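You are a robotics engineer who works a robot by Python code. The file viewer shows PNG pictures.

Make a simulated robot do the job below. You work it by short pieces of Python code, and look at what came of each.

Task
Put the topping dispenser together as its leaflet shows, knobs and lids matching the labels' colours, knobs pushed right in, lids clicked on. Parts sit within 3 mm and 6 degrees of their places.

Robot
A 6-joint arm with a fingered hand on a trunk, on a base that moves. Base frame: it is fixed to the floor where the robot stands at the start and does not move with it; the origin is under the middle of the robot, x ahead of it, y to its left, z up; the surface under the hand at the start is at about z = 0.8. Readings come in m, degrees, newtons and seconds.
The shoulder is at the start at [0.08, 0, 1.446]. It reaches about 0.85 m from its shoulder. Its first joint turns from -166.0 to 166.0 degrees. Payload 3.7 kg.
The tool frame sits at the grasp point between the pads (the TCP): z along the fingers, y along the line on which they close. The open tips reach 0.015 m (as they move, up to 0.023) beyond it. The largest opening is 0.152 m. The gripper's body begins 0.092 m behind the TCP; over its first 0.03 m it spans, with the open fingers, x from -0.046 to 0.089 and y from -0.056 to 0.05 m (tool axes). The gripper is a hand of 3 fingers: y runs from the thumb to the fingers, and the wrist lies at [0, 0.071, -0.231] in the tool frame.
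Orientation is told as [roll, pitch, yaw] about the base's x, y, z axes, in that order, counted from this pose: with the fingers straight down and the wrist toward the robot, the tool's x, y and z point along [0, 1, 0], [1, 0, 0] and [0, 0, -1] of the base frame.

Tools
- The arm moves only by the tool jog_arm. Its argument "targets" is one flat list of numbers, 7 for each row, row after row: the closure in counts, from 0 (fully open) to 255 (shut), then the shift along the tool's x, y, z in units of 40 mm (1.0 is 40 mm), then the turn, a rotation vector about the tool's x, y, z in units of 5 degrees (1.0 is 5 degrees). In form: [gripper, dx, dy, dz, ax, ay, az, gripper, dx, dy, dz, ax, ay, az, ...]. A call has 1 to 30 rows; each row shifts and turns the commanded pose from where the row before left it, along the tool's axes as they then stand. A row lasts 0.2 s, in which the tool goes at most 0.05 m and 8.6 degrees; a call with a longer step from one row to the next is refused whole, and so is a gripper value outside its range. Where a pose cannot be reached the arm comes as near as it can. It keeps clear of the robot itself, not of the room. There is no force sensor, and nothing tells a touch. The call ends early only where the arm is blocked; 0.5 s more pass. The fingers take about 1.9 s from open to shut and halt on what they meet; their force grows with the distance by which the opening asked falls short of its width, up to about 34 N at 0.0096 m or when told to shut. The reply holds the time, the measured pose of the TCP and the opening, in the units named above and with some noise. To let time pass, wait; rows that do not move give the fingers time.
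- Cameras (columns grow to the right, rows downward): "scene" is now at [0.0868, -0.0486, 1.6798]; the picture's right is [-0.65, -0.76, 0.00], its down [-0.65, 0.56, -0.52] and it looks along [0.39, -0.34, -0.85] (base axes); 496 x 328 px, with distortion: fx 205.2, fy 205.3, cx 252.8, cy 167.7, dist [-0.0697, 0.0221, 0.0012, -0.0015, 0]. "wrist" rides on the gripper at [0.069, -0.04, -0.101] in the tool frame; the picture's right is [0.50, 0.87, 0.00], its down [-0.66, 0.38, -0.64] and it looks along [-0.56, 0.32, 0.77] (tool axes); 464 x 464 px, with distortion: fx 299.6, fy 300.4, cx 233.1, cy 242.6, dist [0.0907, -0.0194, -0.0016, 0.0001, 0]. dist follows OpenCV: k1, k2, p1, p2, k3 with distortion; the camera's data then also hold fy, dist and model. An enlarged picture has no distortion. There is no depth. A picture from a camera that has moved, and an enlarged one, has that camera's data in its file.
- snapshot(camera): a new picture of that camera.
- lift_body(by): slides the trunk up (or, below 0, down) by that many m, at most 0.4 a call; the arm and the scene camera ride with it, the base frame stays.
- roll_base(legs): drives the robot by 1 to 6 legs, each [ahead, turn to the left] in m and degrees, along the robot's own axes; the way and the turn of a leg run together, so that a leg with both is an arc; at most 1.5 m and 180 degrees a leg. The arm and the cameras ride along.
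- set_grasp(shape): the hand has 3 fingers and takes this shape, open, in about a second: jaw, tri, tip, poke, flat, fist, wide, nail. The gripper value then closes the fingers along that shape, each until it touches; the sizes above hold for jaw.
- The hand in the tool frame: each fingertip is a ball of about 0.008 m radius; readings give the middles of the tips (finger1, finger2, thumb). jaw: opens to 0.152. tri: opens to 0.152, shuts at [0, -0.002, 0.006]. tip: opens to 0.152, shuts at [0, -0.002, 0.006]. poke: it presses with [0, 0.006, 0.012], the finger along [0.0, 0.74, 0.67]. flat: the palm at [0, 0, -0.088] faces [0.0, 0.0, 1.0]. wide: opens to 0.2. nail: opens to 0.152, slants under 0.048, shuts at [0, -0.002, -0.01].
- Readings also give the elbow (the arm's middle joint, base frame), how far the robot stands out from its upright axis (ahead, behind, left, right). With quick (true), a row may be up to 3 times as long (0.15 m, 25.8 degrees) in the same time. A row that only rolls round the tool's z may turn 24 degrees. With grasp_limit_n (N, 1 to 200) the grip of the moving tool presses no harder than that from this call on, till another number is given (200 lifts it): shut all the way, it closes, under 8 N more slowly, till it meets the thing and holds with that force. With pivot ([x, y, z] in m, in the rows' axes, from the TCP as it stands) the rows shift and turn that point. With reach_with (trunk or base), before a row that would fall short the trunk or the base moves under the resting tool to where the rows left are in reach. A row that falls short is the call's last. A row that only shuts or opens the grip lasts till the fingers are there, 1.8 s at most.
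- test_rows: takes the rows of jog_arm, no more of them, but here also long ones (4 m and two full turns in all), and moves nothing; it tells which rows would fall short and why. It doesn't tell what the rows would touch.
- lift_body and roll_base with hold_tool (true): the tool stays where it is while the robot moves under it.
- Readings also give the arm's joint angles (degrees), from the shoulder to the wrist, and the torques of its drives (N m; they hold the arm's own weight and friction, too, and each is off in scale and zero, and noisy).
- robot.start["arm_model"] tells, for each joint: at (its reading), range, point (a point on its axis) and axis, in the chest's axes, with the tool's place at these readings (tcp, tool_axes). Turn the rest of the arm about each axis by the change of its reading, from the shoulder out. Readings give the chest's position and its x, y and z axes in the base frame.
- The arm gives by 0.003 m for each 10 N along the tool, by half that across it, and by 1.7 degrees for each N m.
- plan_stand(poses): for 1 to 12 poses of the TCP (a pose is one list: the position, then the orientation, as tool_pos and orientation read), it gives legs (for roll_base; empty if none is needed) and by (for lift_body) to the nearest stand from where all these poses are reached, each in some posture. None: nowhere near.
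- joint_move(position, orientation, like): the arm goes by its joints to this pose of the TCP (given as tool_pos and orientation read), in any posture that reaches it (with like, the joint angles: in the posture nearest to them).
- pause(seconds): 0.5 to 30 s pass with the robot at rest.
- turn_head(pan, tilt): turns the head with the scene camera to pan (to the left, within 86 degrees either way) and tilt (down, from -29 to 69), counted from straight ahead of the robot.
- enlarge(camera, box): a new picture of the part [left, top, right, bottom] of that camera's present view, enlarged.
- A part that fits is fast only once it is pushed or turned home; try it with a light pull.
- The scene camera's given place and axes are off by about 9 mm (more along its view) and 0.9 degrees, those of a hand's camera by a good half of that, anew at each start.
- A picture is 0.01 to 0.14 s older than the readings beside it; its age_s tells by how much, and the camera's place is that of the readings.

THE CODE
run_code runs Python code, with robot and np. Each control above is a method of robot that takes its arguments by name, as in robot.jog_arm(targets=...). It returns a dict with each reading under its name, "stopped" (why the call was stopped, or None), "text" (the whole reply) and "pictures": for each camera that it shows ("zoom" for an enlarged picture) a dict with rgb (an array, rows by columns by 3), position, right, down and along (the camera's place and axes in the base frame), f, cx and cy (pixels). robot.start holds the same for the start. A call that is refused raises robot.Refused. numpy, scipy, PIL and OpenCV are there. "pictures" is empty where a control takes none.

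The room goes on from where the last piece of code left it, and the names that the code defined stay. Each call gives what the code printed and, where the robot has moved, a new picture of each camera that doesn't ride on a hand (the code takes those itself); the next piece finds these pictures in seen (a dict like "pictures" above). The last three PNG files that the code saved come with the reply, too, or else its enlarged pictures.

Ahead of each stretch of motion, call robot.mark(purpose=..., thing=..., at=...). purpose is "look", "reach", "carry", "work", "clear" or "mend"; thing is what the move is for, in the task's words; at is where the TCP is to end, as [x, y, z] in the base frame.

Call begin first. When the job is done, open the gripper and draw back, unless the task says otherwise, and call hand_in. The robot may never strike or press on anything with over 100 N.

Request:
begin()

```text
The code runs in /workdir/runs/start0.
clock: 0.0
tool_pos: [0.5353, 0.0456, 0.9225]
orientation: [0.0, 0.0, 0.0]
gripper_width: 0.1522
shape: jaw
fingertips: [[0.0738, 0.042, 0.0057], [-0.0732, 0.042, 0.006], [-0.0002, -0.0842, 0.0059]]
joint angles: [-4.9, 50.1, 0.0, 25.2, 3.4, -115.2, 5.2]
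joint torques: [0.51, 13.74, 1.56, 5.56, -0.1, -0.67, -0.01]
elbow: [0.3636, 0.0244, 1.2542]
trunk travel left (down, up): [-0.806, 0.034]
robot x, y, heading: [0.0013, -0.0052, 0.0]
stands out: [0.66, 0.268, 0.304, 0.304]
chest position: [0.0003, -0.0012, 1.4465]
chest axes: [[1.0, 0.0, 0.0], [0.0, 1.0, 0.0], [0.0, 0.0, 1.0]]
head pan, tilt: [-40.7, 58.7]
at 0 s; pictures: scene
```

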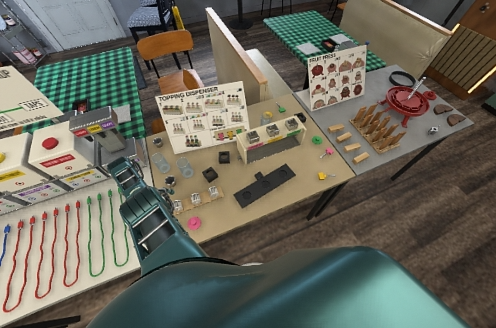

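```python
print(robot.start.keys())
print(robot.start['arm_model'])
print(robot.start['text'])
p=robot.start['pictures']['scene']
print({k:v for k,v in p.items() if k!='rgb'})
r=robot.enlarge(camera='scene',box=[150,75,260,160])
r=robot.enlarge(camera='scene',box=[140,130,260,240])
r=robot.enlarge(camera='scene',box=[225,95,345,215])
print(r['text'])
```

```text
dict_keys(['stopped', 'text', 'clock', 'tool_pos', 'orientation', 'gripper_width', 'shape', 'fingertips', 'joint angles', 'joint torques', 'elbow', 'trunk travel left (down, up)', 'robot x, y, heading', 'stands out', 'chest position', 'chest axes', 'head pan, tilt', 'pictures', 'arm_model'])
{'at': [-4.86, 50.09, 0.0, 25.21, 3.45, -115.17, 5.2], 'range': [[-164.0, 164.0], [-66.0, 124.0], [0.0, 0.0], [2.0, 147.0], [-164.0, 164.0], [-115.0, 55.0], [-172.0, 172.0]], 'point': [[0.0799, 0.0, 0.0983], [0.0799, 0.0, 0.0001], [0.1582, 0.0066, -0.0656], [0.3632, 0.0241, -0.192], [0.4351, 0.0302, -0.2471], [0.6066, 0.0448, -0.2923], [0.5616, 0.0448, -0.3459]], 'axis': [[0.0, 0.0, -1.0], [0.0848, -0.9964, 0.0], [0.0, 0.0, 0.0], [0.0848, -0.9964, 0.0], [0.9638, 0.082, -0.2536], [0.0694, -0.9959, -0.0582], [-0.6428, 0.0, -0.7661]], 'slides': [False, False, False, False, False, False, False], 'tcp': [0.5359, 0.0448, -0.5228], 'tool_axes': [[0.0, 1.0, 0.0], [1.0, 0.0, 0.0], [0.0, 0.0, -1.0]]}
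clock: 0.0
tool_pos: [0.5353, 0.0456, 0.9225]
orientation: [0.0, 0.0, 0.0]
gripper_width: 0.1522
shape: jaw
fingertips: [[0.0738, 0.042, 0.0057], [-0.0732, 0.042, 0.006], [-0.0002, -0.0842, 0.0059]]
joint angles: [-4.9, 50.1, 0.0, 25.2, 3.4, -115.2, 5.2]
joint torques: [0.51, 13.74, 1.56, 5.56, -0.1, -0.67, -0.01]
elbow: [0.3636, 0.0244, 1.2542]
trunk travel left (down, up): [-0.806, 0.034]
robot x, y, heading: [0.0013, -0.0052, 0.0]
stands out: [0.66, 0.268, 0.304, 0.304]
chest position: [0.0003, -0.0012, 1.4465]
chest axes: [[1.0, 0.0, 0.0], [0.0, 1.0, 0.0], [0.0, 0.0, 1.0]]
head pan, tilt: [-40.7, 58.7]
{'position': array([ 0.0868, -0.0486,  1.6798]), 'right': array([-0.6516, -0.7586,  0.    ]), 'down': array([-0.6483,  0.5568, -0.5192]), 'along': array([ 0.3939, -0.3383, -0.8546]), 'f': 205.2, 'cx': 252.8, 'cy': 167.7, 'fy': 205.3, 'dist': array([-0.0697,  0.0221,  0.0012, -0.0015,  0.    ]), 'model': 'radial', 'age_s': 0.021}
2.65 times; it has an f, cx and cy of its own
at 0 s; pictures: 002_zoom.png, 003_zoom.png, 004_zoom.png
```

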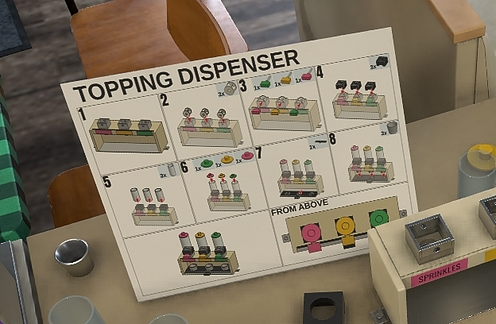

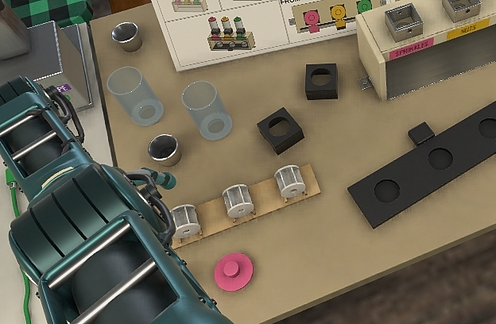

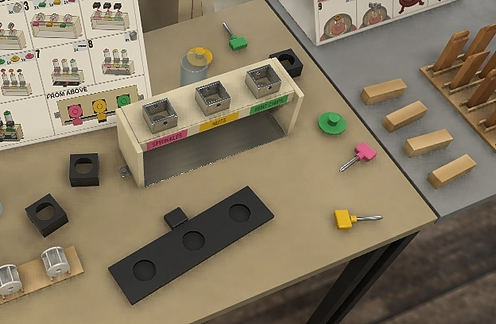

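```python
r=robot.enlarge(camera='scene',box=[155,88,215,128])
r=robot.enlarge(camera='scene',box=[195,82,255,122])
r=robot.enlarge(camera='scene',box=[165,112,250,158])
print(r['text'])
print(r['pictures']['zoom']['rgb'].shape)
```

```text
5.74 times; it has an f, cx and cy of its own
(324, 496, 3)
at 0 s; pictures: 005_zoom.png, 006_zoom.png, 007_zoom.png
```

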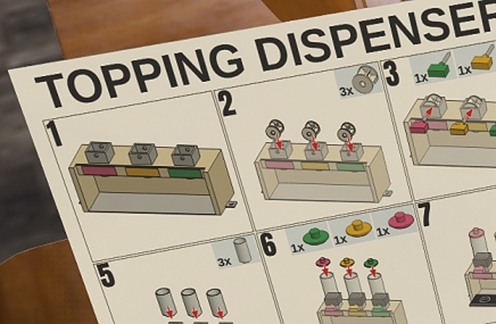

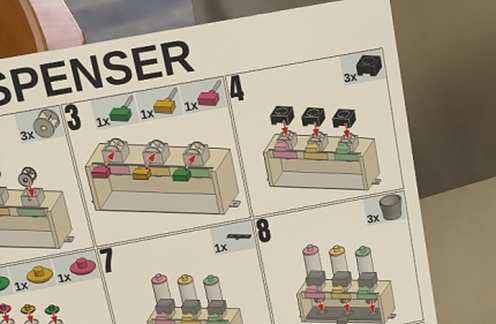

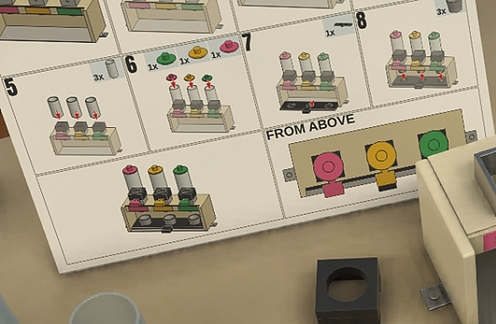

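```python
import cv2, json
from PIL import Image
from scipy.spatial.transform import Rotation as Rot
np.set_printoptions(precision=4,suppress=True,linewidth=160)
def ray(p,u,v):
    if p.get('dist') is not None and np.any(p['dist']):
        K=np.array([[p['f'],0,p['cx']],[0,p.get('fy',p['f']),p['cy']],[0,0,1]])
        x,y=cv2.undistortPoints(np.array([[[u,v]]],float),K,np.array(p['dist'],float))[0,0]
    else:
        x=(u-p['cx'])/p['f']; y=(v-p['cy'])/p.get('fy',p['f'])
    d=np.array(p['right'])*x+np.array(p['down'])*y+np.array(p['along'])
    return d/np.linalg.norm(d)
def bp(p,u,v,z):
    d=ray(p,u,v); o=np.array(p['position'])
    return o+d*(z-o[2])/d[2]
def proj(p,X):
    X=np.atleast_2d(X)-np.array(p['position'])
    c=np.stack([X@np.array(p['right']),X@np.array(p['down']),X@np.array(p['along'])],1)
    K=np.array([[p['f'],0,p['cx']],[0,p.get('fy',p['f']),p['cy']],[0,0,1]])
    d=np.array(p['dist'],float) if p.get('dist') is not None else np.zeros(5)
    return cv2.projectPoints(c,np.zeros(3),np.zeros(3),K,d)[0][:,0]
p0=robot.start['pictures']['scene']
for n,(u,v) in dict(frontR=(356,176),frontL=(198,244),backL=(146,138),pinklid=(194,223),tray=(264,186),frame=(270,160),yknob=(322,176),gknob=(281,109),cup=(157,142)).items():
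    print(n,bp(p0,u,v,0.8))
Image.fromarray(p0['rgb']).resize((1488,984),Image.LANCZOS).save('a.png')
r=robot.enlarge(camera='scene',box=[235,95,320,165])
print({k:v for k,v in r['pictures']['zoom'].items() if k!='rgb'})
Image.fromarray(r['pictures']['zoom']['rgb']).resize((992,656),Image.LANCZOS).save('b.png')
```

```text
frontR [ 0.1203 -0.7563  0.8   ]
frontL [0.3601 0.015  0.8   ]
backL [ 1.0307 -0.07    0.8   ]
pinklid [ 0.4456 -0.0203  0.8   ]
tray [ 0.3802 -0.371   0.8   ]
frame [ 0.4698 -0.4941  0.8   ]
yknob [ 0.2332 -0.6252  0.8   ]
gknob [ 0.699  -0.8026  0.8   ]
cup [ 0.9625 -0.1045  0.8   ]
{'position': array([ 0.0868, -0.0486,  1.6798]), 'right': array([-0.6516, -0.7586,  0.    ]), 'down': array([-0.6483,  0.5568, -0.5192]), 'along': array([ 0.3939, -0.3383, -0.8546]), 'f': 934.0, 'cx': 133.0, 'cy': 336.6, 'age_s': 0.021}
at 0 s; pictures: a.png, b.png
```

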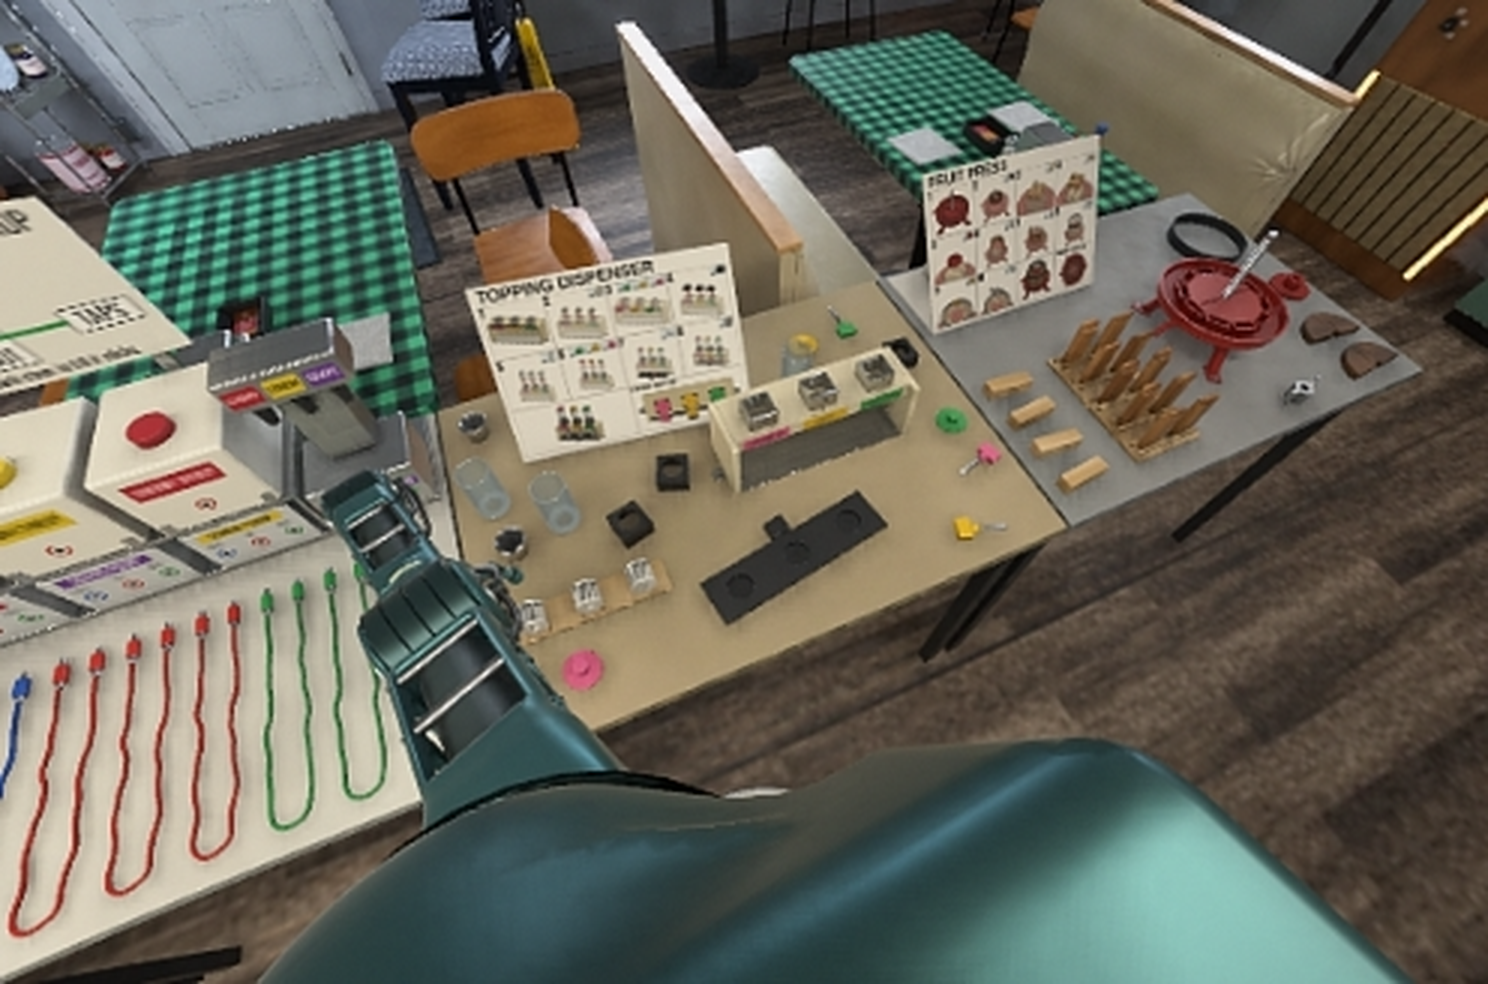

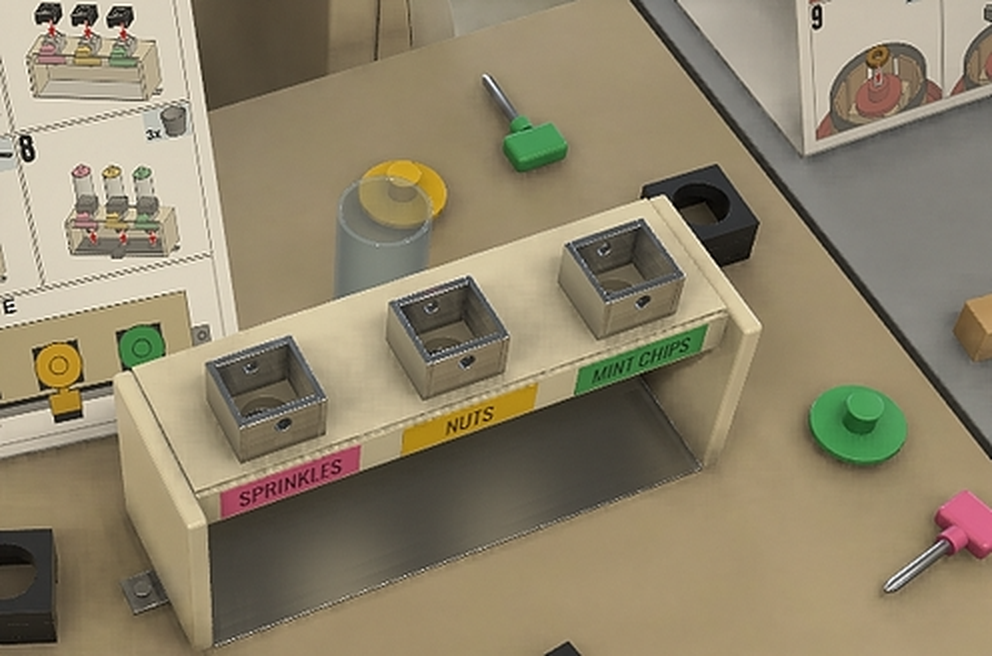

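```python
def save(p,name,s=2):
    im=p['rgb'] if isinstance(p,dict) else p
    Image.fromarray(im).resize((int(im.shape[1]*s),int(im.shape[0]*s)),Image.LANCZOS).save(name)
r=robot.snapshot(camera='wrist'); w0=r['pictures']['wrist']; print({k:v for k,v in w0.items() if k!='rgb'}); print(r.keys())
save(w0,'a.png')
r=robot.enlarge(camera='scene',box=[165,175,235,225]); save(r['pictures']['zoom'],'b.png')
r=robot.enlarge(camera='scene',box=[275,130,355,190]); save(r['pictures']['zoom'],'c.png')
```

```text
{'position': array([0.4929, 0.1133, 1.0241]), 'right': array([ 0.866 ,  0.5   , -0.0002]), 'down': array([ 0.3823, -0.6619,  0.6447]), 'along': array([ 0.3223, -0.5584, -0.7644]), 'f': 299.6, 'cx': 233.1, 'cy': 242.6, 'fy': 300.4, 'dist': array([ 0.0907, -0.0194, -0.0016,  0.0001,  0.    ]), 'model': 'radial', 'age_s': 0.025}
dict_keys(['stopped', 'text', 'taken', 'pictures'])
at 0 s; pictures: a.png, b.png, c.png
```

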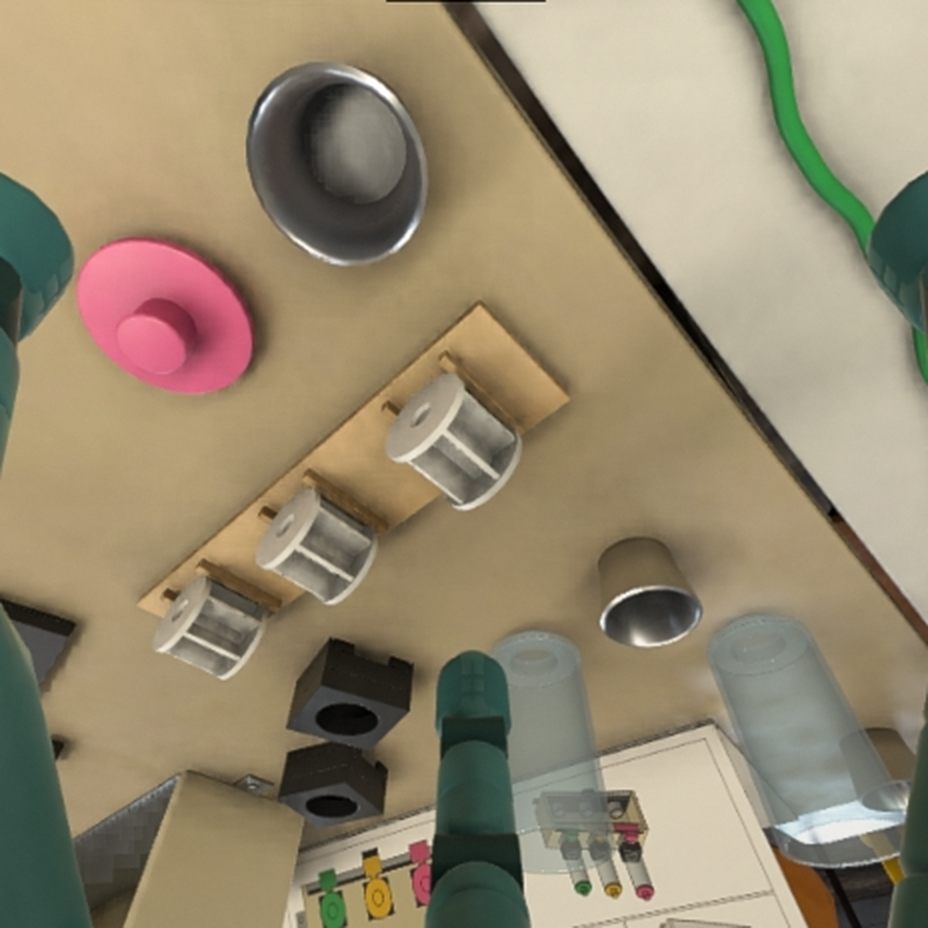

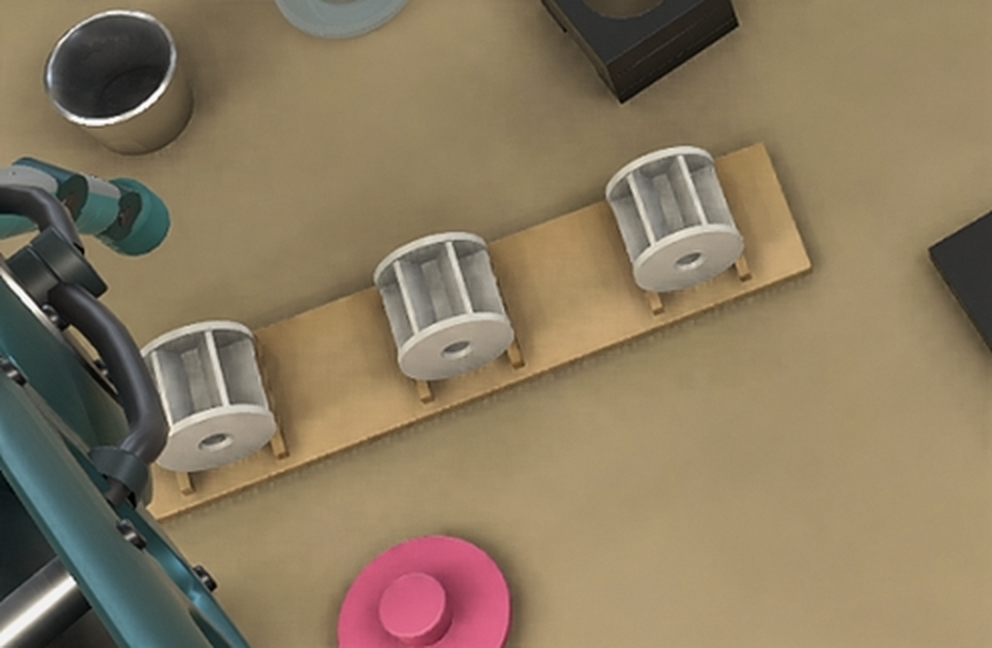

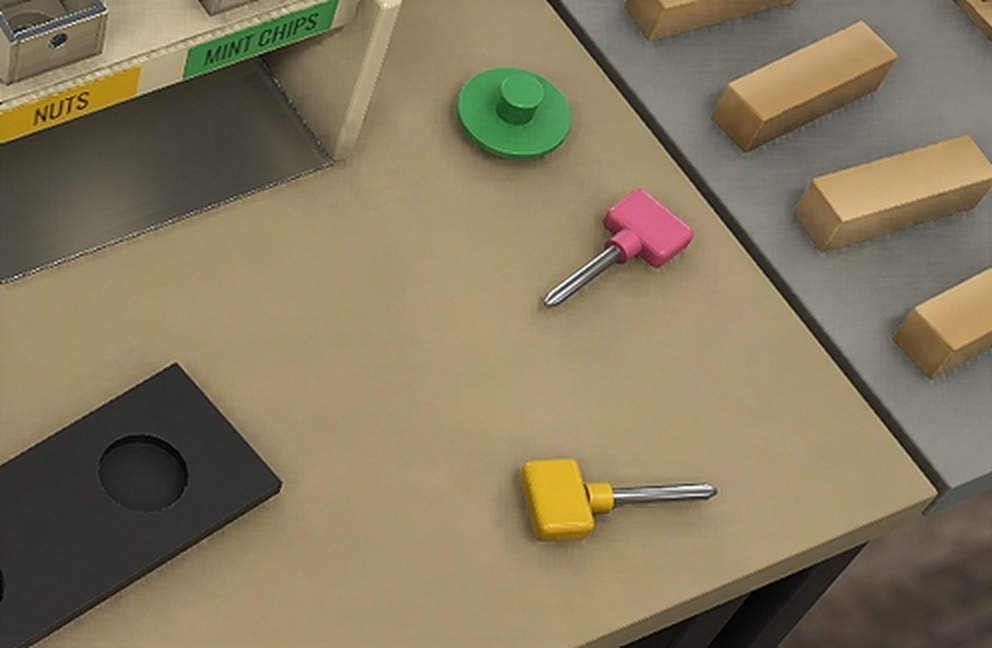

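```python
def zoom(cam,box,name=None,s=2,rot=False):
    r=robot.enlarge(camera=cam,box=[int(round(b)) for b in box]); p=r['pictures']['zoom']
    if name:
        save(p['rgb'][::-1,::-1] if rot else p['rgb'],name,s)
    return p
z1=zoom('wrist',[185,165,285,265],'a.png',rot=True)
z2=zoom('wrist',[120,310,220,420],'b.png',rot=True)
z3=zoom('wrist',[240,260,464,464],'c.png',rot=True)
```

```text
at 0 s; pictures: a.png, b.png, c.png
```

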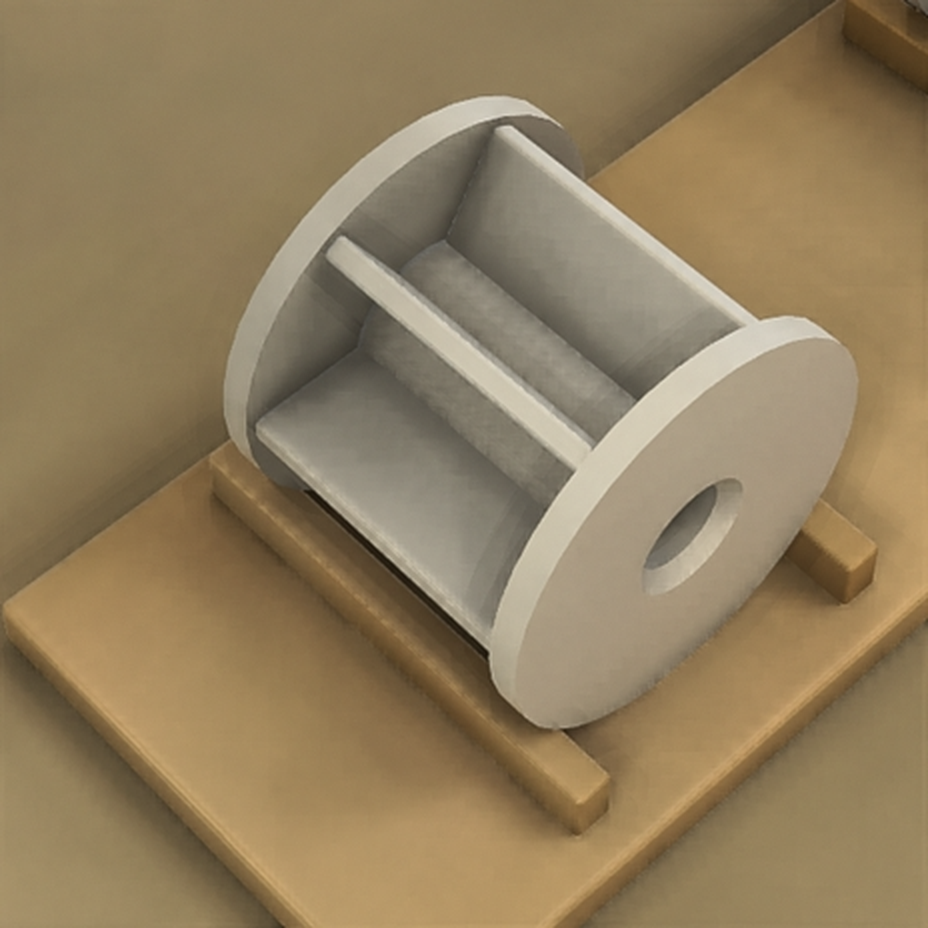

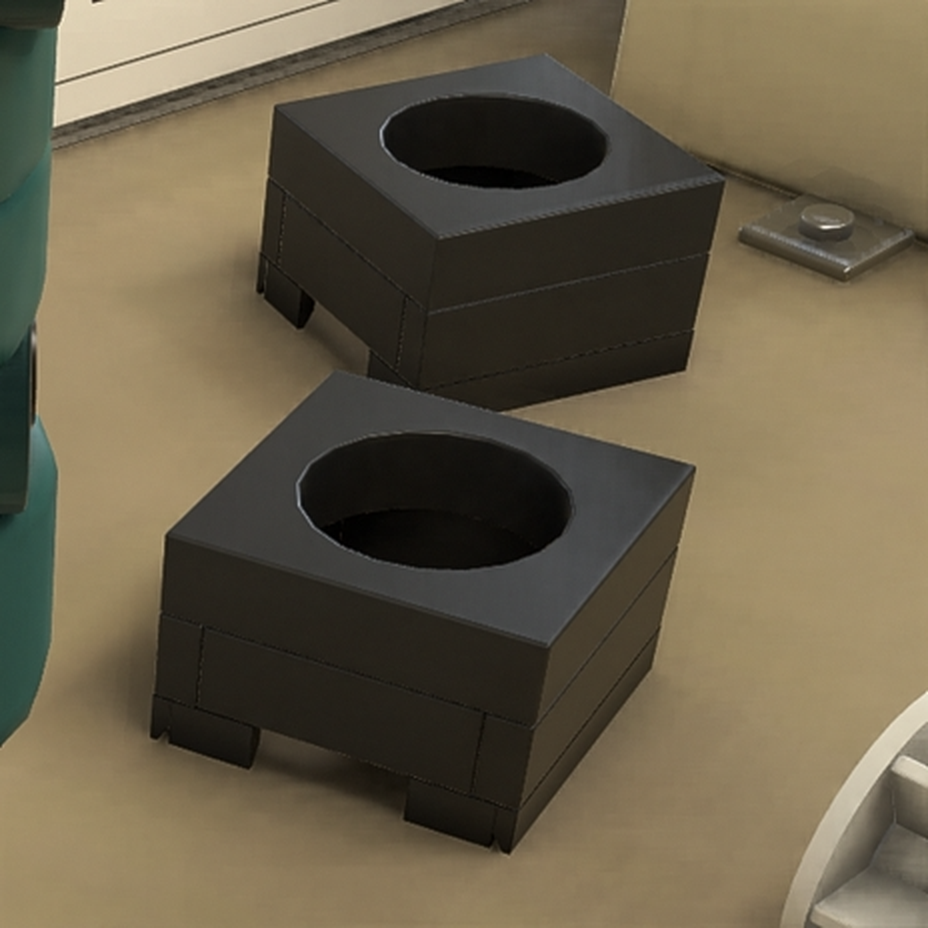

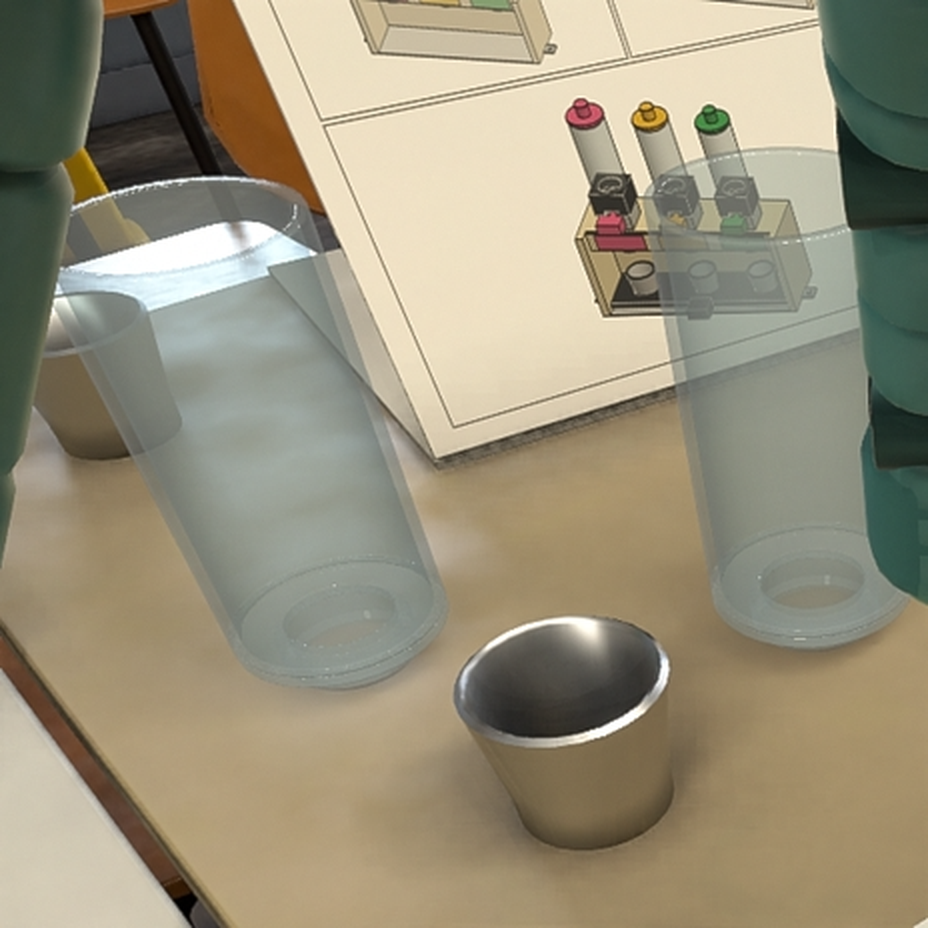

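```python
import time
for i in range(4):
    r=robot.snapshot(camera='wrist'); p=r['pictures']['wrist']; print(p['position'],p['right'],p['along'])
print(r['text'])
for i in range(3):
    r=robot.snapshot(camera='scene'); p=r['pictures']['scene']; print(p['position'],p['right'],p['along'])
print([a for a in dir(robot) if not a.startswith('_')])
AM=robot.start['arm_model']
R0=np.array([[0,1,0],[1,0,0],[0,0,-1.]]).T
def rpy2R(o): return Rot.from_euler('xyz',o,degrees=True).as_matrix()@R0
def R2rpy(R): return Rot.from_matrix(R@R0.T).as_euler('xyz',degrees=True)
JI=[0,1,3,4,5,6]
AX=np.array(AM['axis']);PT=np.array(AM['point']);Q0=np.array(AM['at']);RG=np.array(AM['range'])
def fk(q,full=False):
    R=np.eye(3);t=np.zeros(3);pts=[];axs=[]
    for i in JI:
        a=AX[i]/np.linalg.norm(AX[i])
        pts.append(R@PT[i]+t);axs.append(R@a)
        Ri=Rot.from_rotvec(a*np.radians(q[i]-Q0[i])).as_matrix()
        t=R@(PT[i]-Ri@PT[i])+t; R=R@Ri
    p=R@np.array(AM['tcp'])+t; Rt=R@np.array(AM['tool_axes']).T
    return (p,Rt,np.array(pts),np.array(axs)) if full else (p,Rt)
print(fk(np.zeros(7),True))
r=robot.test_rows(targets=[0,0,0,-1,0,0,0]); print(r['text'])
```

```text
[0.4929 0.1133 1.0241] [ 0.866   0.5    -0.0002] [ 0.3223 -0.5584 -0.7644]
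[0.4929 0.1133 1.0241] [ 0.866   0.5    -0.0002] [ 0.3223 -0.5584 -0.7644]
[0.4929 0.1133 1.0241] [ 0.866   0.5    -0.0002] [ 0.3223 -0.5584 -0.7644]
[0.4929 0.1133 1.0241] [ 0.866   0.5    -0.0002] [ 0.3223 -0.5584 -0.7644]
taken
[ 0.0868 -0.0486  1.6798] [-0.6516 -0.7586  0.    ] [ 0.3939 -0.3383 -0.8546]
[ 0.0868 -0.0486  1.6798] [-0.6516 -0.7586  0.    ] [ 0.3939 -0.3383 -0.8546]
[ 0.0868 -0.0486  1.6798] [-0.6516 -0.7586  0.    ] [ 0.3939 -0.3383 -0.8546]
['Refused', 'start']
(array([ 0.174, -0.   , -0.825]), array([[-0.0001,  0.7659,  0.6429],
       [ 1.    ,  0.0001,  0.0001],
       [-0.    ,  0.6429, -0.7659]]), array([[ 0.0799,  0.    ,  0.0983],
       [ 0.0799,  0.    ,  0.0001],
       [ 0.115 , -0.    , -0.3412],
       [ 0.08  , -0.    , -0.425 ],
       [ 0.0799, -0.    , -0.603 ],
       [ 0.0799, -0.    , -0.673 ]]), array([[ 0.    ,  0.    , -1.    ],
       [ 0.0001, -1.    ,  0.    ],
       [ 0.0001, -1.    , -0.    ],
       [ 0.0002, -0.    , -1.    ],
       [ 0.0001, -1.    ,  0.    ],
       [ 0.0002, -0.    , -1.    ]]))
would fall short: row 1 (row 1: joint 5 at its end (1 is at the shoulder); short by 0.039 m and 0.0 degrees; no clear posture reaches the last pose from here; with reach_with the robot looks for a place from which the rows are in reach)
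fingertips at the last pose, as now bent (base frame): [[0.578, 0.118, 0.957], [0.578, -0.028, 0.957], [0.452, 0.045, 0.957]]
at 0 s; pictures: scene
```

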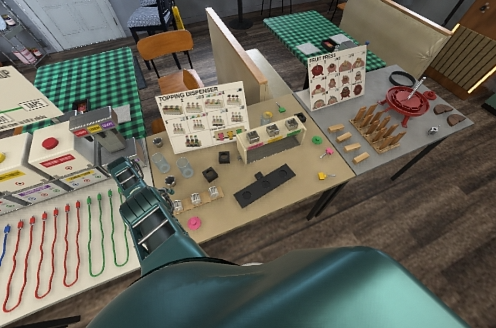

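```python
s1=zoom('scene',[180,140,250,186],'a.png')
s2=zoom('scene',[228,158,300,212],'b.png')
z4=zoom('wrist',[20,20,230,210],'c.png')
print(s1['rgb'].shape,s2['rgb'].shape,z4['rgb'].shape,z2['rgb'].shape,z1['rgb'].shape)
```

```text
(324, 496, 3) (324, 496, 3) (464, 464, 3) (464, 464, 3) (464, 464, 3)
at 0 s; pictures: a.png, b.png, c.png
```

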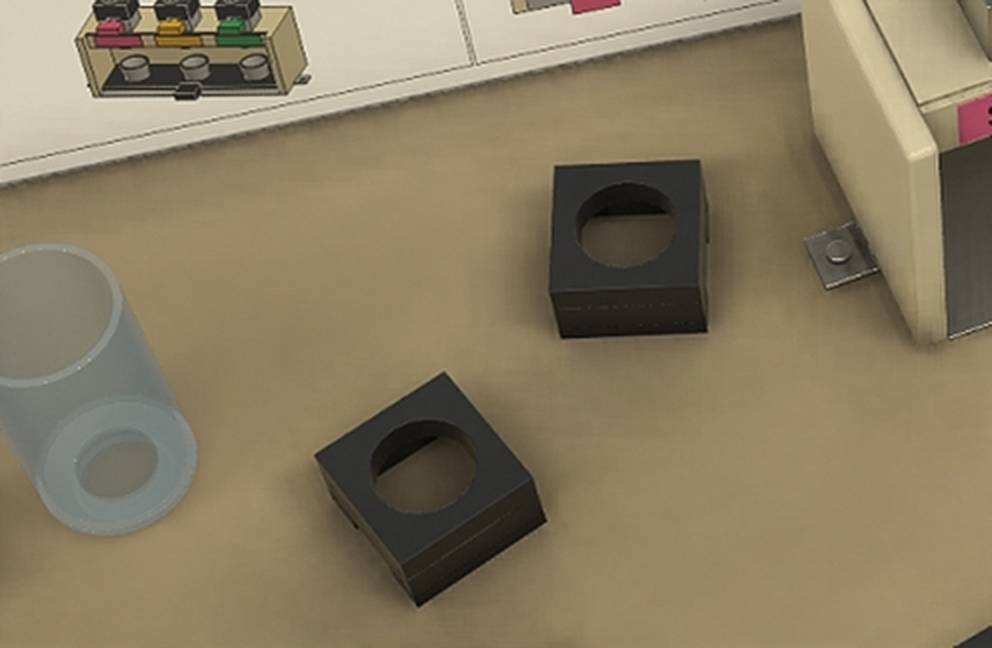

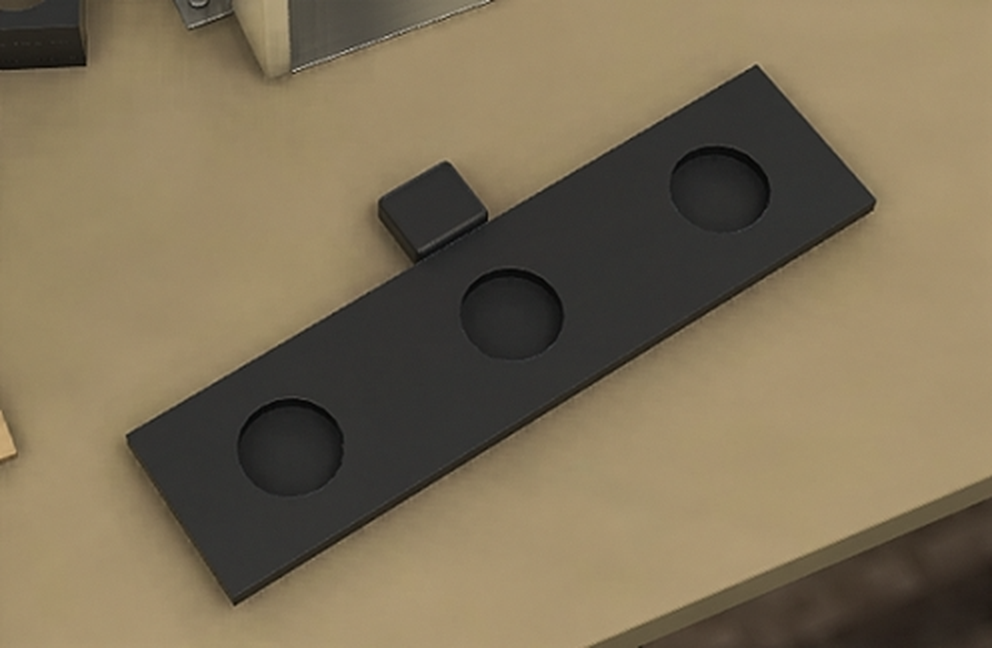

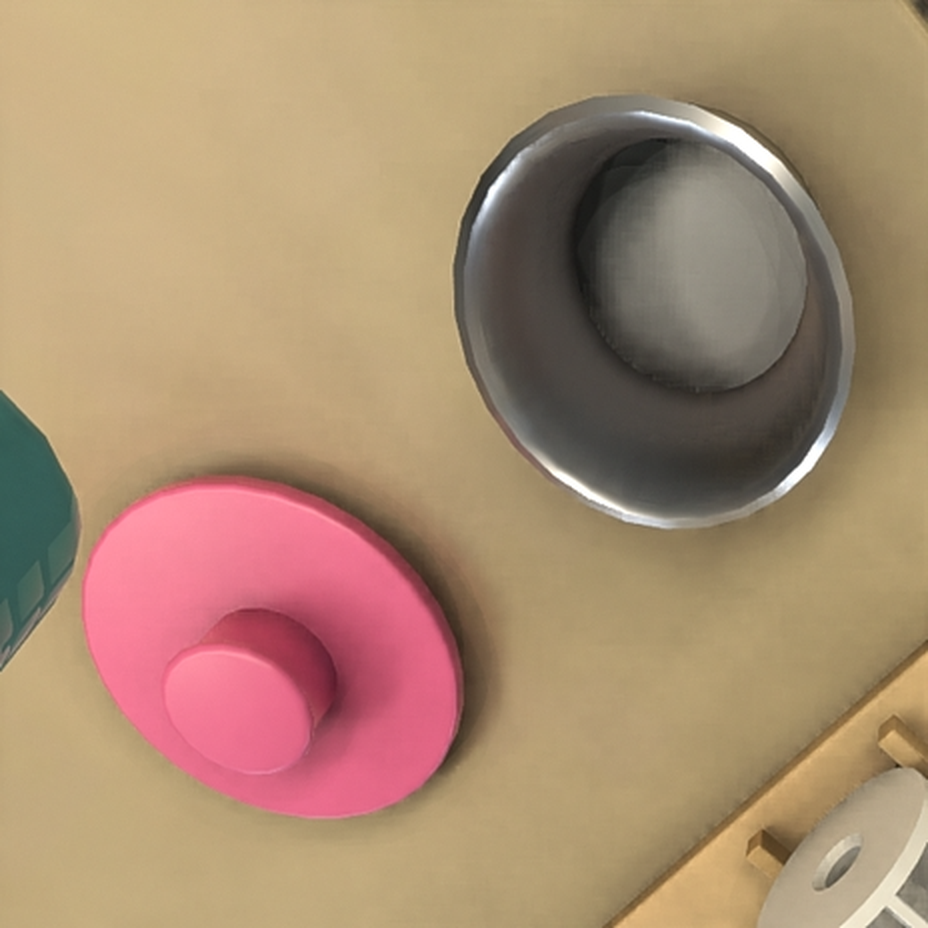

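```python
def px(u,v,s=2): return ((u+0.5)/s-0.5,(v+0.5)/s-0.5)
def pxr(u,v,s=2,n=464):
    a,b=px(u,v,s); return (n-1-a,n-1-b)
def tri(obs):
    A=np.zeros((3,3));b=np.zeros(3)
    for p,uv in obs:
        d=ray(p,*uv);M=np.eye(3)-np.outer(d,d);A+=M;b+=M@np.array(p['position'])
    X=np.linalg.solve(A,b)
    res=[np.linalg.norm(np.cross(X-np.array(p['position']),ray(p,*uv))) for p,uv in obs]
    return X,np.array(res)
pairs=dict(A=((167,535),(314,455)),B=((335,373),(444,372)),C=((695,467),(533,475)),D=((550,647),(401,563)),Db=((510,853),(418,606)),
 E=((275,105),(556,166)),F=((547,53),(699,160)),G=((725,180),(701,287)),H=((437,238),(550,290)),Gb=((687,372),(708,331)),screw=((826,215),(838,250)))
T={}
for k,(a,b) in pairs.items():
    T[k],res=tri([(z2,pxr(*a)),(s1,px(*b))]);print(k,T[k],res)
for a,b in ['AB','BC','CD','DA','EF','FG','GH','HE']: print(a,b,np.linalg.norm(T[a]-T[b]))
for pos,o in [([0.70,-0.80,0.81],[0,0,140]),([0.96,-0.10,0.83],[0,0,163]),([0.52,-0.48,0.95],[0,0,163])]:
    try:
        r=robot.plan_stand(poses=[pos+o]);print(r['text'])
    except Exception as e: print(e)
```

```text
A [ 0.6201 -0.1816  0.8392] [0.0061 0.0061]
B [ 0.6193 -0.2342  0.8386] [0.0062 0.0062]
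C [ 0.5658 -0.2343  0.8385] [0.0061 0.0061]
D [ 0.5665 -0.1814  0.839 ] [0.0061 0.0061]
Db [ 0.5664 -0.1816  0.8078] [0.006 0.006]
E [ 0.6659 -0.3146  0.8381] [0.0064 0.0064]
F [ 0.634  -0.3556  0.8386] [0.0065 0.0065]
G [ 0.5909 -0.3236  0.8379] [0.0071 0.0071]
H [ 0.6234 -0.2819  0.8383] [0.0063 0.0063]
Gb [ 0.591 -0.324  0.807] [0.0061 0.0061]
screw [ 0.5856 -0.3798  0.8126] [0.0067 0.0067]
A B 0.05257753965521077
B C 0.053514500893210366
C D 0.052905971841293094
D A 0.05357839957009744
E F 0.051967011753303156
F G 0.053686548787955195
G H 0.05284650505490302
H E 0.05361349838191386
legs: [[0.0, -59.0], [0.4373, 0.0], [0.0, 59.0]]
by: -0.3
legs: [[0.0, -36.9], [0.375, 0.0], [0.0, 36.9]]
by: -0.4
legs: [[0.0, -45.0], [0.2121, 0.0], [0.0, 45.0]]
by: 0.0
at 0 s; pictures: scene
```

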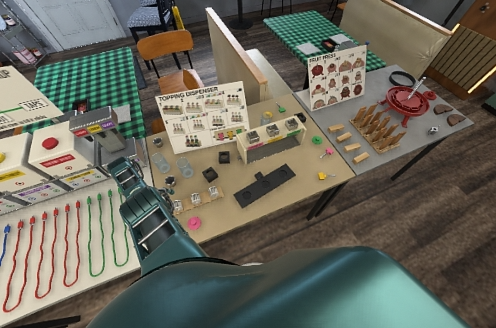

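```python
sF=zoom('scene',[235,95,320,165])
sK=zoom('scene',[275,130,355,190])
sW=zoom('scene',[165,175,235,225])
sL=zoom('scene',[140,130,205,190],'a.png')
# table edges
P=[bp(s2,*px(585,647),0.803),bp(s2,*px(991,477),0.803),bp(sK,*px(570,647),0.803),bp(sK,*px(935,491),0.803),bp(sK,*px(550,0),0.803),bp(sF,*px(210,112),0.803),bp(sF,*px(600,0),0.803)]
for x in P: print(x)
d=P[3]-P[0];print(np.degrees(np.arctan2(d[1],d[0]))+90)
robot.mark(purpose='look',thing='the room beside the base',at=[0.535,0.045,0.923])
r=robot.turn_head(pan=-86,tilt=69);print(r['text'])
sB=robot.snapshot(camera='scene')['pictures']['scene'];save(sB,'b.png',2.5)
```

```text
[ 0.2626 -0.309   0.803 ]
[ 0.21  -0.474  0.803]
[ 0.1829 -0.5655  0.803 ]
[ 0.124  -0.7551  0.803 ]
[ 0.4325 -0.8545  0.803 ]
[ 0.8507 -0.6546  0.803 ]
[ 0.7587 -0.9349  0.803 ]
-17.25923144118289
clock: 1.5
tool_pos: [0.5353, 0.0456, 0.9225]
orientation: [0.0, 0.0, 0.0]
gripper_width: 0.1522
shape: jaw
fingertips: [[0.0738, 0.042, 0.0057], [-0.0732, 0.042, 0.006], [-0.0002, -0.0842, 0.0059]]
joint angles: [-4.9, 50.1, 0.0, 25.2, 3.4, -115.2, 5.2]
joint torques: [-0.31, 13.73, 1.52, 5.13, -0.11, -0.56, -0.06]
elbow: [0.3636, 0.0244, 1.2542]
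trunk travel left (down, up): [-0.806, 0.034]
robot x, y, heading: [0.0013, -0.0052, 0.0]
stands out: [0.66, 0.268, 0.304, 0.304]
chest position: [0.0003, -0.0012, 1.4465]
chest axes: [[1.0, 0.0, -0.0001], [0.0, 1.0, 0.0], [0.0001, 0.0, 1.0]]
head pan, tilt: [-86.0, 68.8]
at 2 s; pictures: scene, a.png, b.png
```

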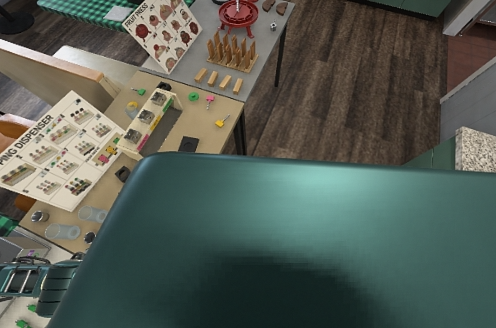

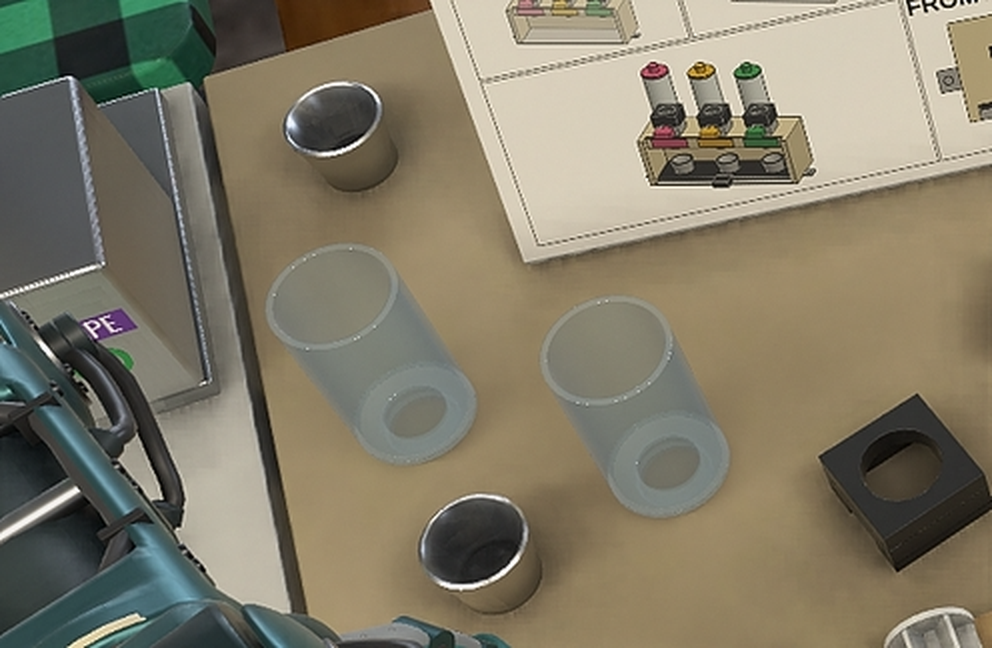

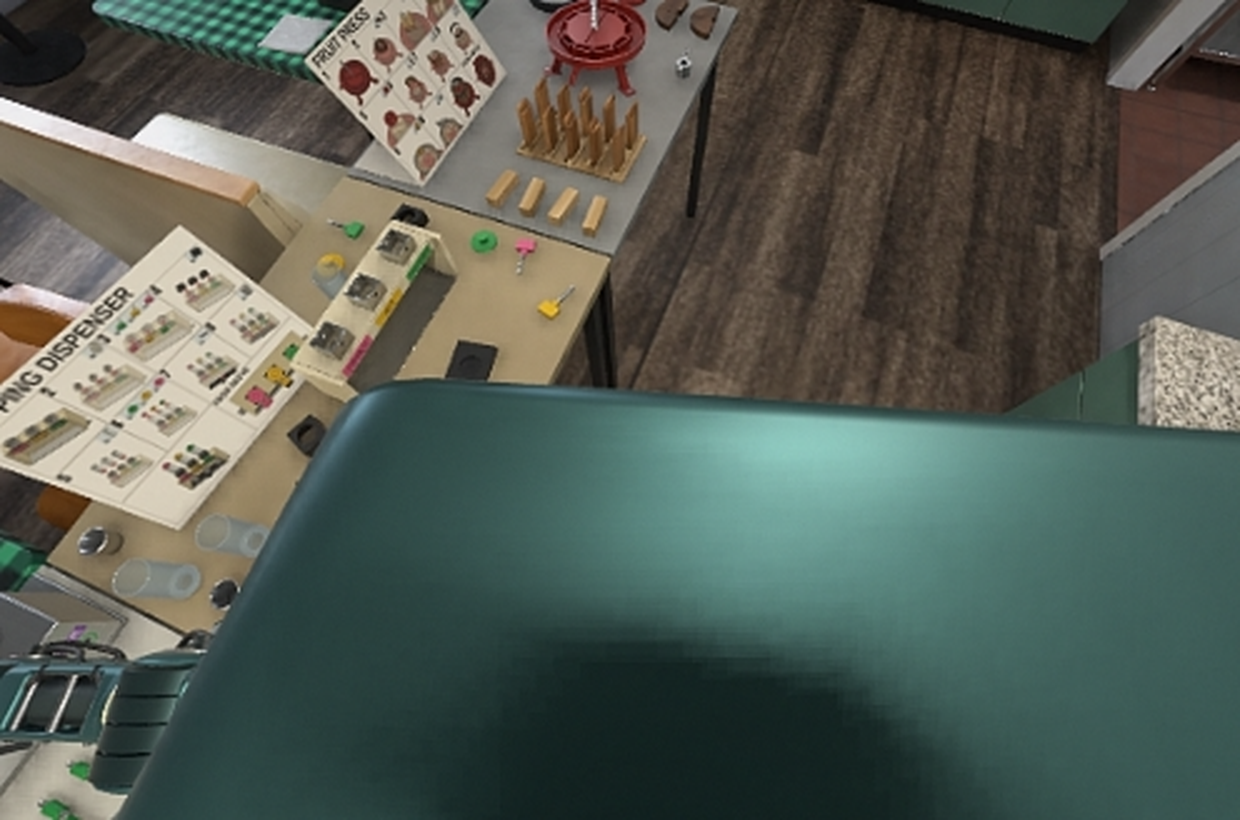

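```python
TH=np.radians(-17.26)
U=np.array([np.cos(TH),np.sin(TH),0]);V=np.array([-np.sin(TH),np.cos(TH),0]);Z=np.array([0,0,1.])
RT=np.stack([U,V,Z],1)
def uv(X): return np.asarray(X)@RT
def W(u,v,z): return RT@np.array([u,v,z])
zt=0.805
L={}
L['cornerFR']=bp(sK,*px(935,491),zt);L['cornerBR']=bp(sF,*px(600,0),zt);L['cornerBL']=bp(sL,*px(205,78),zt)
L['cupBack']=bp(sL,*px(333,119),zt+.042);L['cupMid']=bp(sL,*px(474,541),zt+.042);L['cupFront']=bp(z4,*px(654,311),zt+.042)
L['tubeL']=bp(sL,*px(415,413),zt+.01);L['tubeM']=bp(sL,*px(669,467),zt+.01)
for h in (.1,.11,.12):
    L['tubeLtop%g'%h]=bp(sL,*px(333,296),zt+h)
L['tubeR']=bp(sF,*px(384,210),zt+.11)
L['leafletBL']=bp(sL,*px(527,262),zt);
L['lidY']=bp(sF,*px(403,195),zt+.01);L['lidG']=bp(sF,*px(857,424),zt+.01);L['lidP']=bp(z4,*px(272,645),zt+.01)
L['knobG']=bp(sF,*px(535,143),zt+.014);L['knobGtip']=bp(sF,*px(485,77),zt+.007)
L['knobP']=bp(sK,*px(648,224),zt+.014);L['knobPtip']=bp(sK,*px(546,303),zt+.007)
L['knobY']=bp(sK,*px(555,494),zt+.014);L['knobYtip']=bp(sK,*px(717,490),zt+.007)
L['capR']=bp(sF,*px(702,203),zt+.032)
for i,(a,b) in enumerate([(214,440),(456,349),(689,261)]): L['wheelface%d'%i]=bp(sW,*px(a,b),zt+.025)
L['frameFL']=bp(sF,*px(213,645),zt);L['frameFR']=bp(sF,*px(703,467),zt)
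for i,(a,b) in enumerate([(127,438),(757,66),(876,202),(234,598)]): L['tray%d'%i]=bp(s2,*px(a,b),zt+.008)
L['trayH']=bp(s2,*px(432,205),zt+.018)
L['counter']=bp(sB,*px(1157,317,2.5),0.9);L['counterfloor']=bp(sB,*px(1005,412,2.5),0.0)
L['legfoot']=bp(p0,*px(928,657,3),0);L['legfoot2']=bp(p0,*px(1178,538,3),0)
for k,x in L.items(): print(k,uv(x))
# frame height from vertical edge at front left
a=bp(sF,*px(200,648),zt)
for h in (.11,.12,.13,.14,.15): print(h,uv(a),uv(bp(sF,*px(198,520),zt+h)))
```

```text
cornerFR [ 0.3419 -0.6828  0.805 ]
cornerBR [ 0.9998 -0.6662  0.805 ]
cornerBL [1.0072 0.2382 0.805 ]
cupBack [0.9123 0.1722 0.847 ]
cupMid [0.6526 0.1563 0.847 ]
cupFront [0.4436 0.2024 0.847 ]
tubeL [0.752  0.1746 0.815 ]
tubeM [0.6768 0.0735 0.815 ]
tubeLtop0.1 [0.7571 0.1755 0.905 ]
tubeLtop0.11 [0.7486 0.173  0.915 ]
tubeLtop0.12 [0.7401 0.1704 0.925 ]
tubeR [ 0.7784 -0.3876  0.915 ]
leafletBL [0.825 0.11  0.805]
lidY [ 0.8746 -0.4524  0.815 ]
lidG [ 0.5993 -0.6172  0.815 ]
lidP [0.4345 0.1096 0.815 ]
knobG [ 0.8792 -0.5496  0.819 ]
knobGtip [ 0.9549 -0.5523  0.812 ]
knobP [ 0.5147 -0.6391  0.819 ]
knobPtip [ 0.4982 -0.5721  0.812 ]
knobY [ 0.4049 -0.5136  0.819 ]
knobYtip [ 0.3799 -0.5866  0.812 ]
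capR [ 0.7745 -0.6095  0.837 ]
wheelface0 [0.5074 0.1569 0.83  ]
wheelface1 [0.5067 0.0733 0.83  ]
wheelface2 [ 0.5062 -0.0103  0.83  ]
frameFL [ 0.6139 -0.2119  0.805 ]
frameFR [ 0.6137 -0.5235  0.805 ]
tray0 [ 0.484  -0.0902  0.813 ]
tray1 [ 0.5376 -0.3923  0.813 ]
tray2 [ 0.4606 -0.4056  0.813 ]
tray3 [ 0.4081 -0.104   0.813 ]
trayH [ 0.5258 -0.2371  0.823 ]
counter [-0.6736 -0.8706  0.9   ]
counterfloor [-0.9652 -1.1721  0.    ]
legfoot [ 0.3876 -0.6607  0.    ]
legfoot2 [ 0.3889 -1.602   0.    ]
0.11 [ 0.615  -0.2046  0.805 ] [ 0.6207 -0.2095  0.915 ]
0.12 [ 0.615  -0.2046  0.805 ] [ 0.6139 -0.207   0.925 ]
0.13 [ 0.615  -0.2046  0.805 ] [ 0.607  -0.2046  0.935 ]
0.14 [ 0.615  -0.2046  0.805 ] [ 0.6002 -0.2021  0.945 ]
0.15 [ 0.615  -0.2046  0.805 ] [ 0.5934 -0.1996  0.955 ]
at 2 s; pictures: none, as the robot has not moved
```

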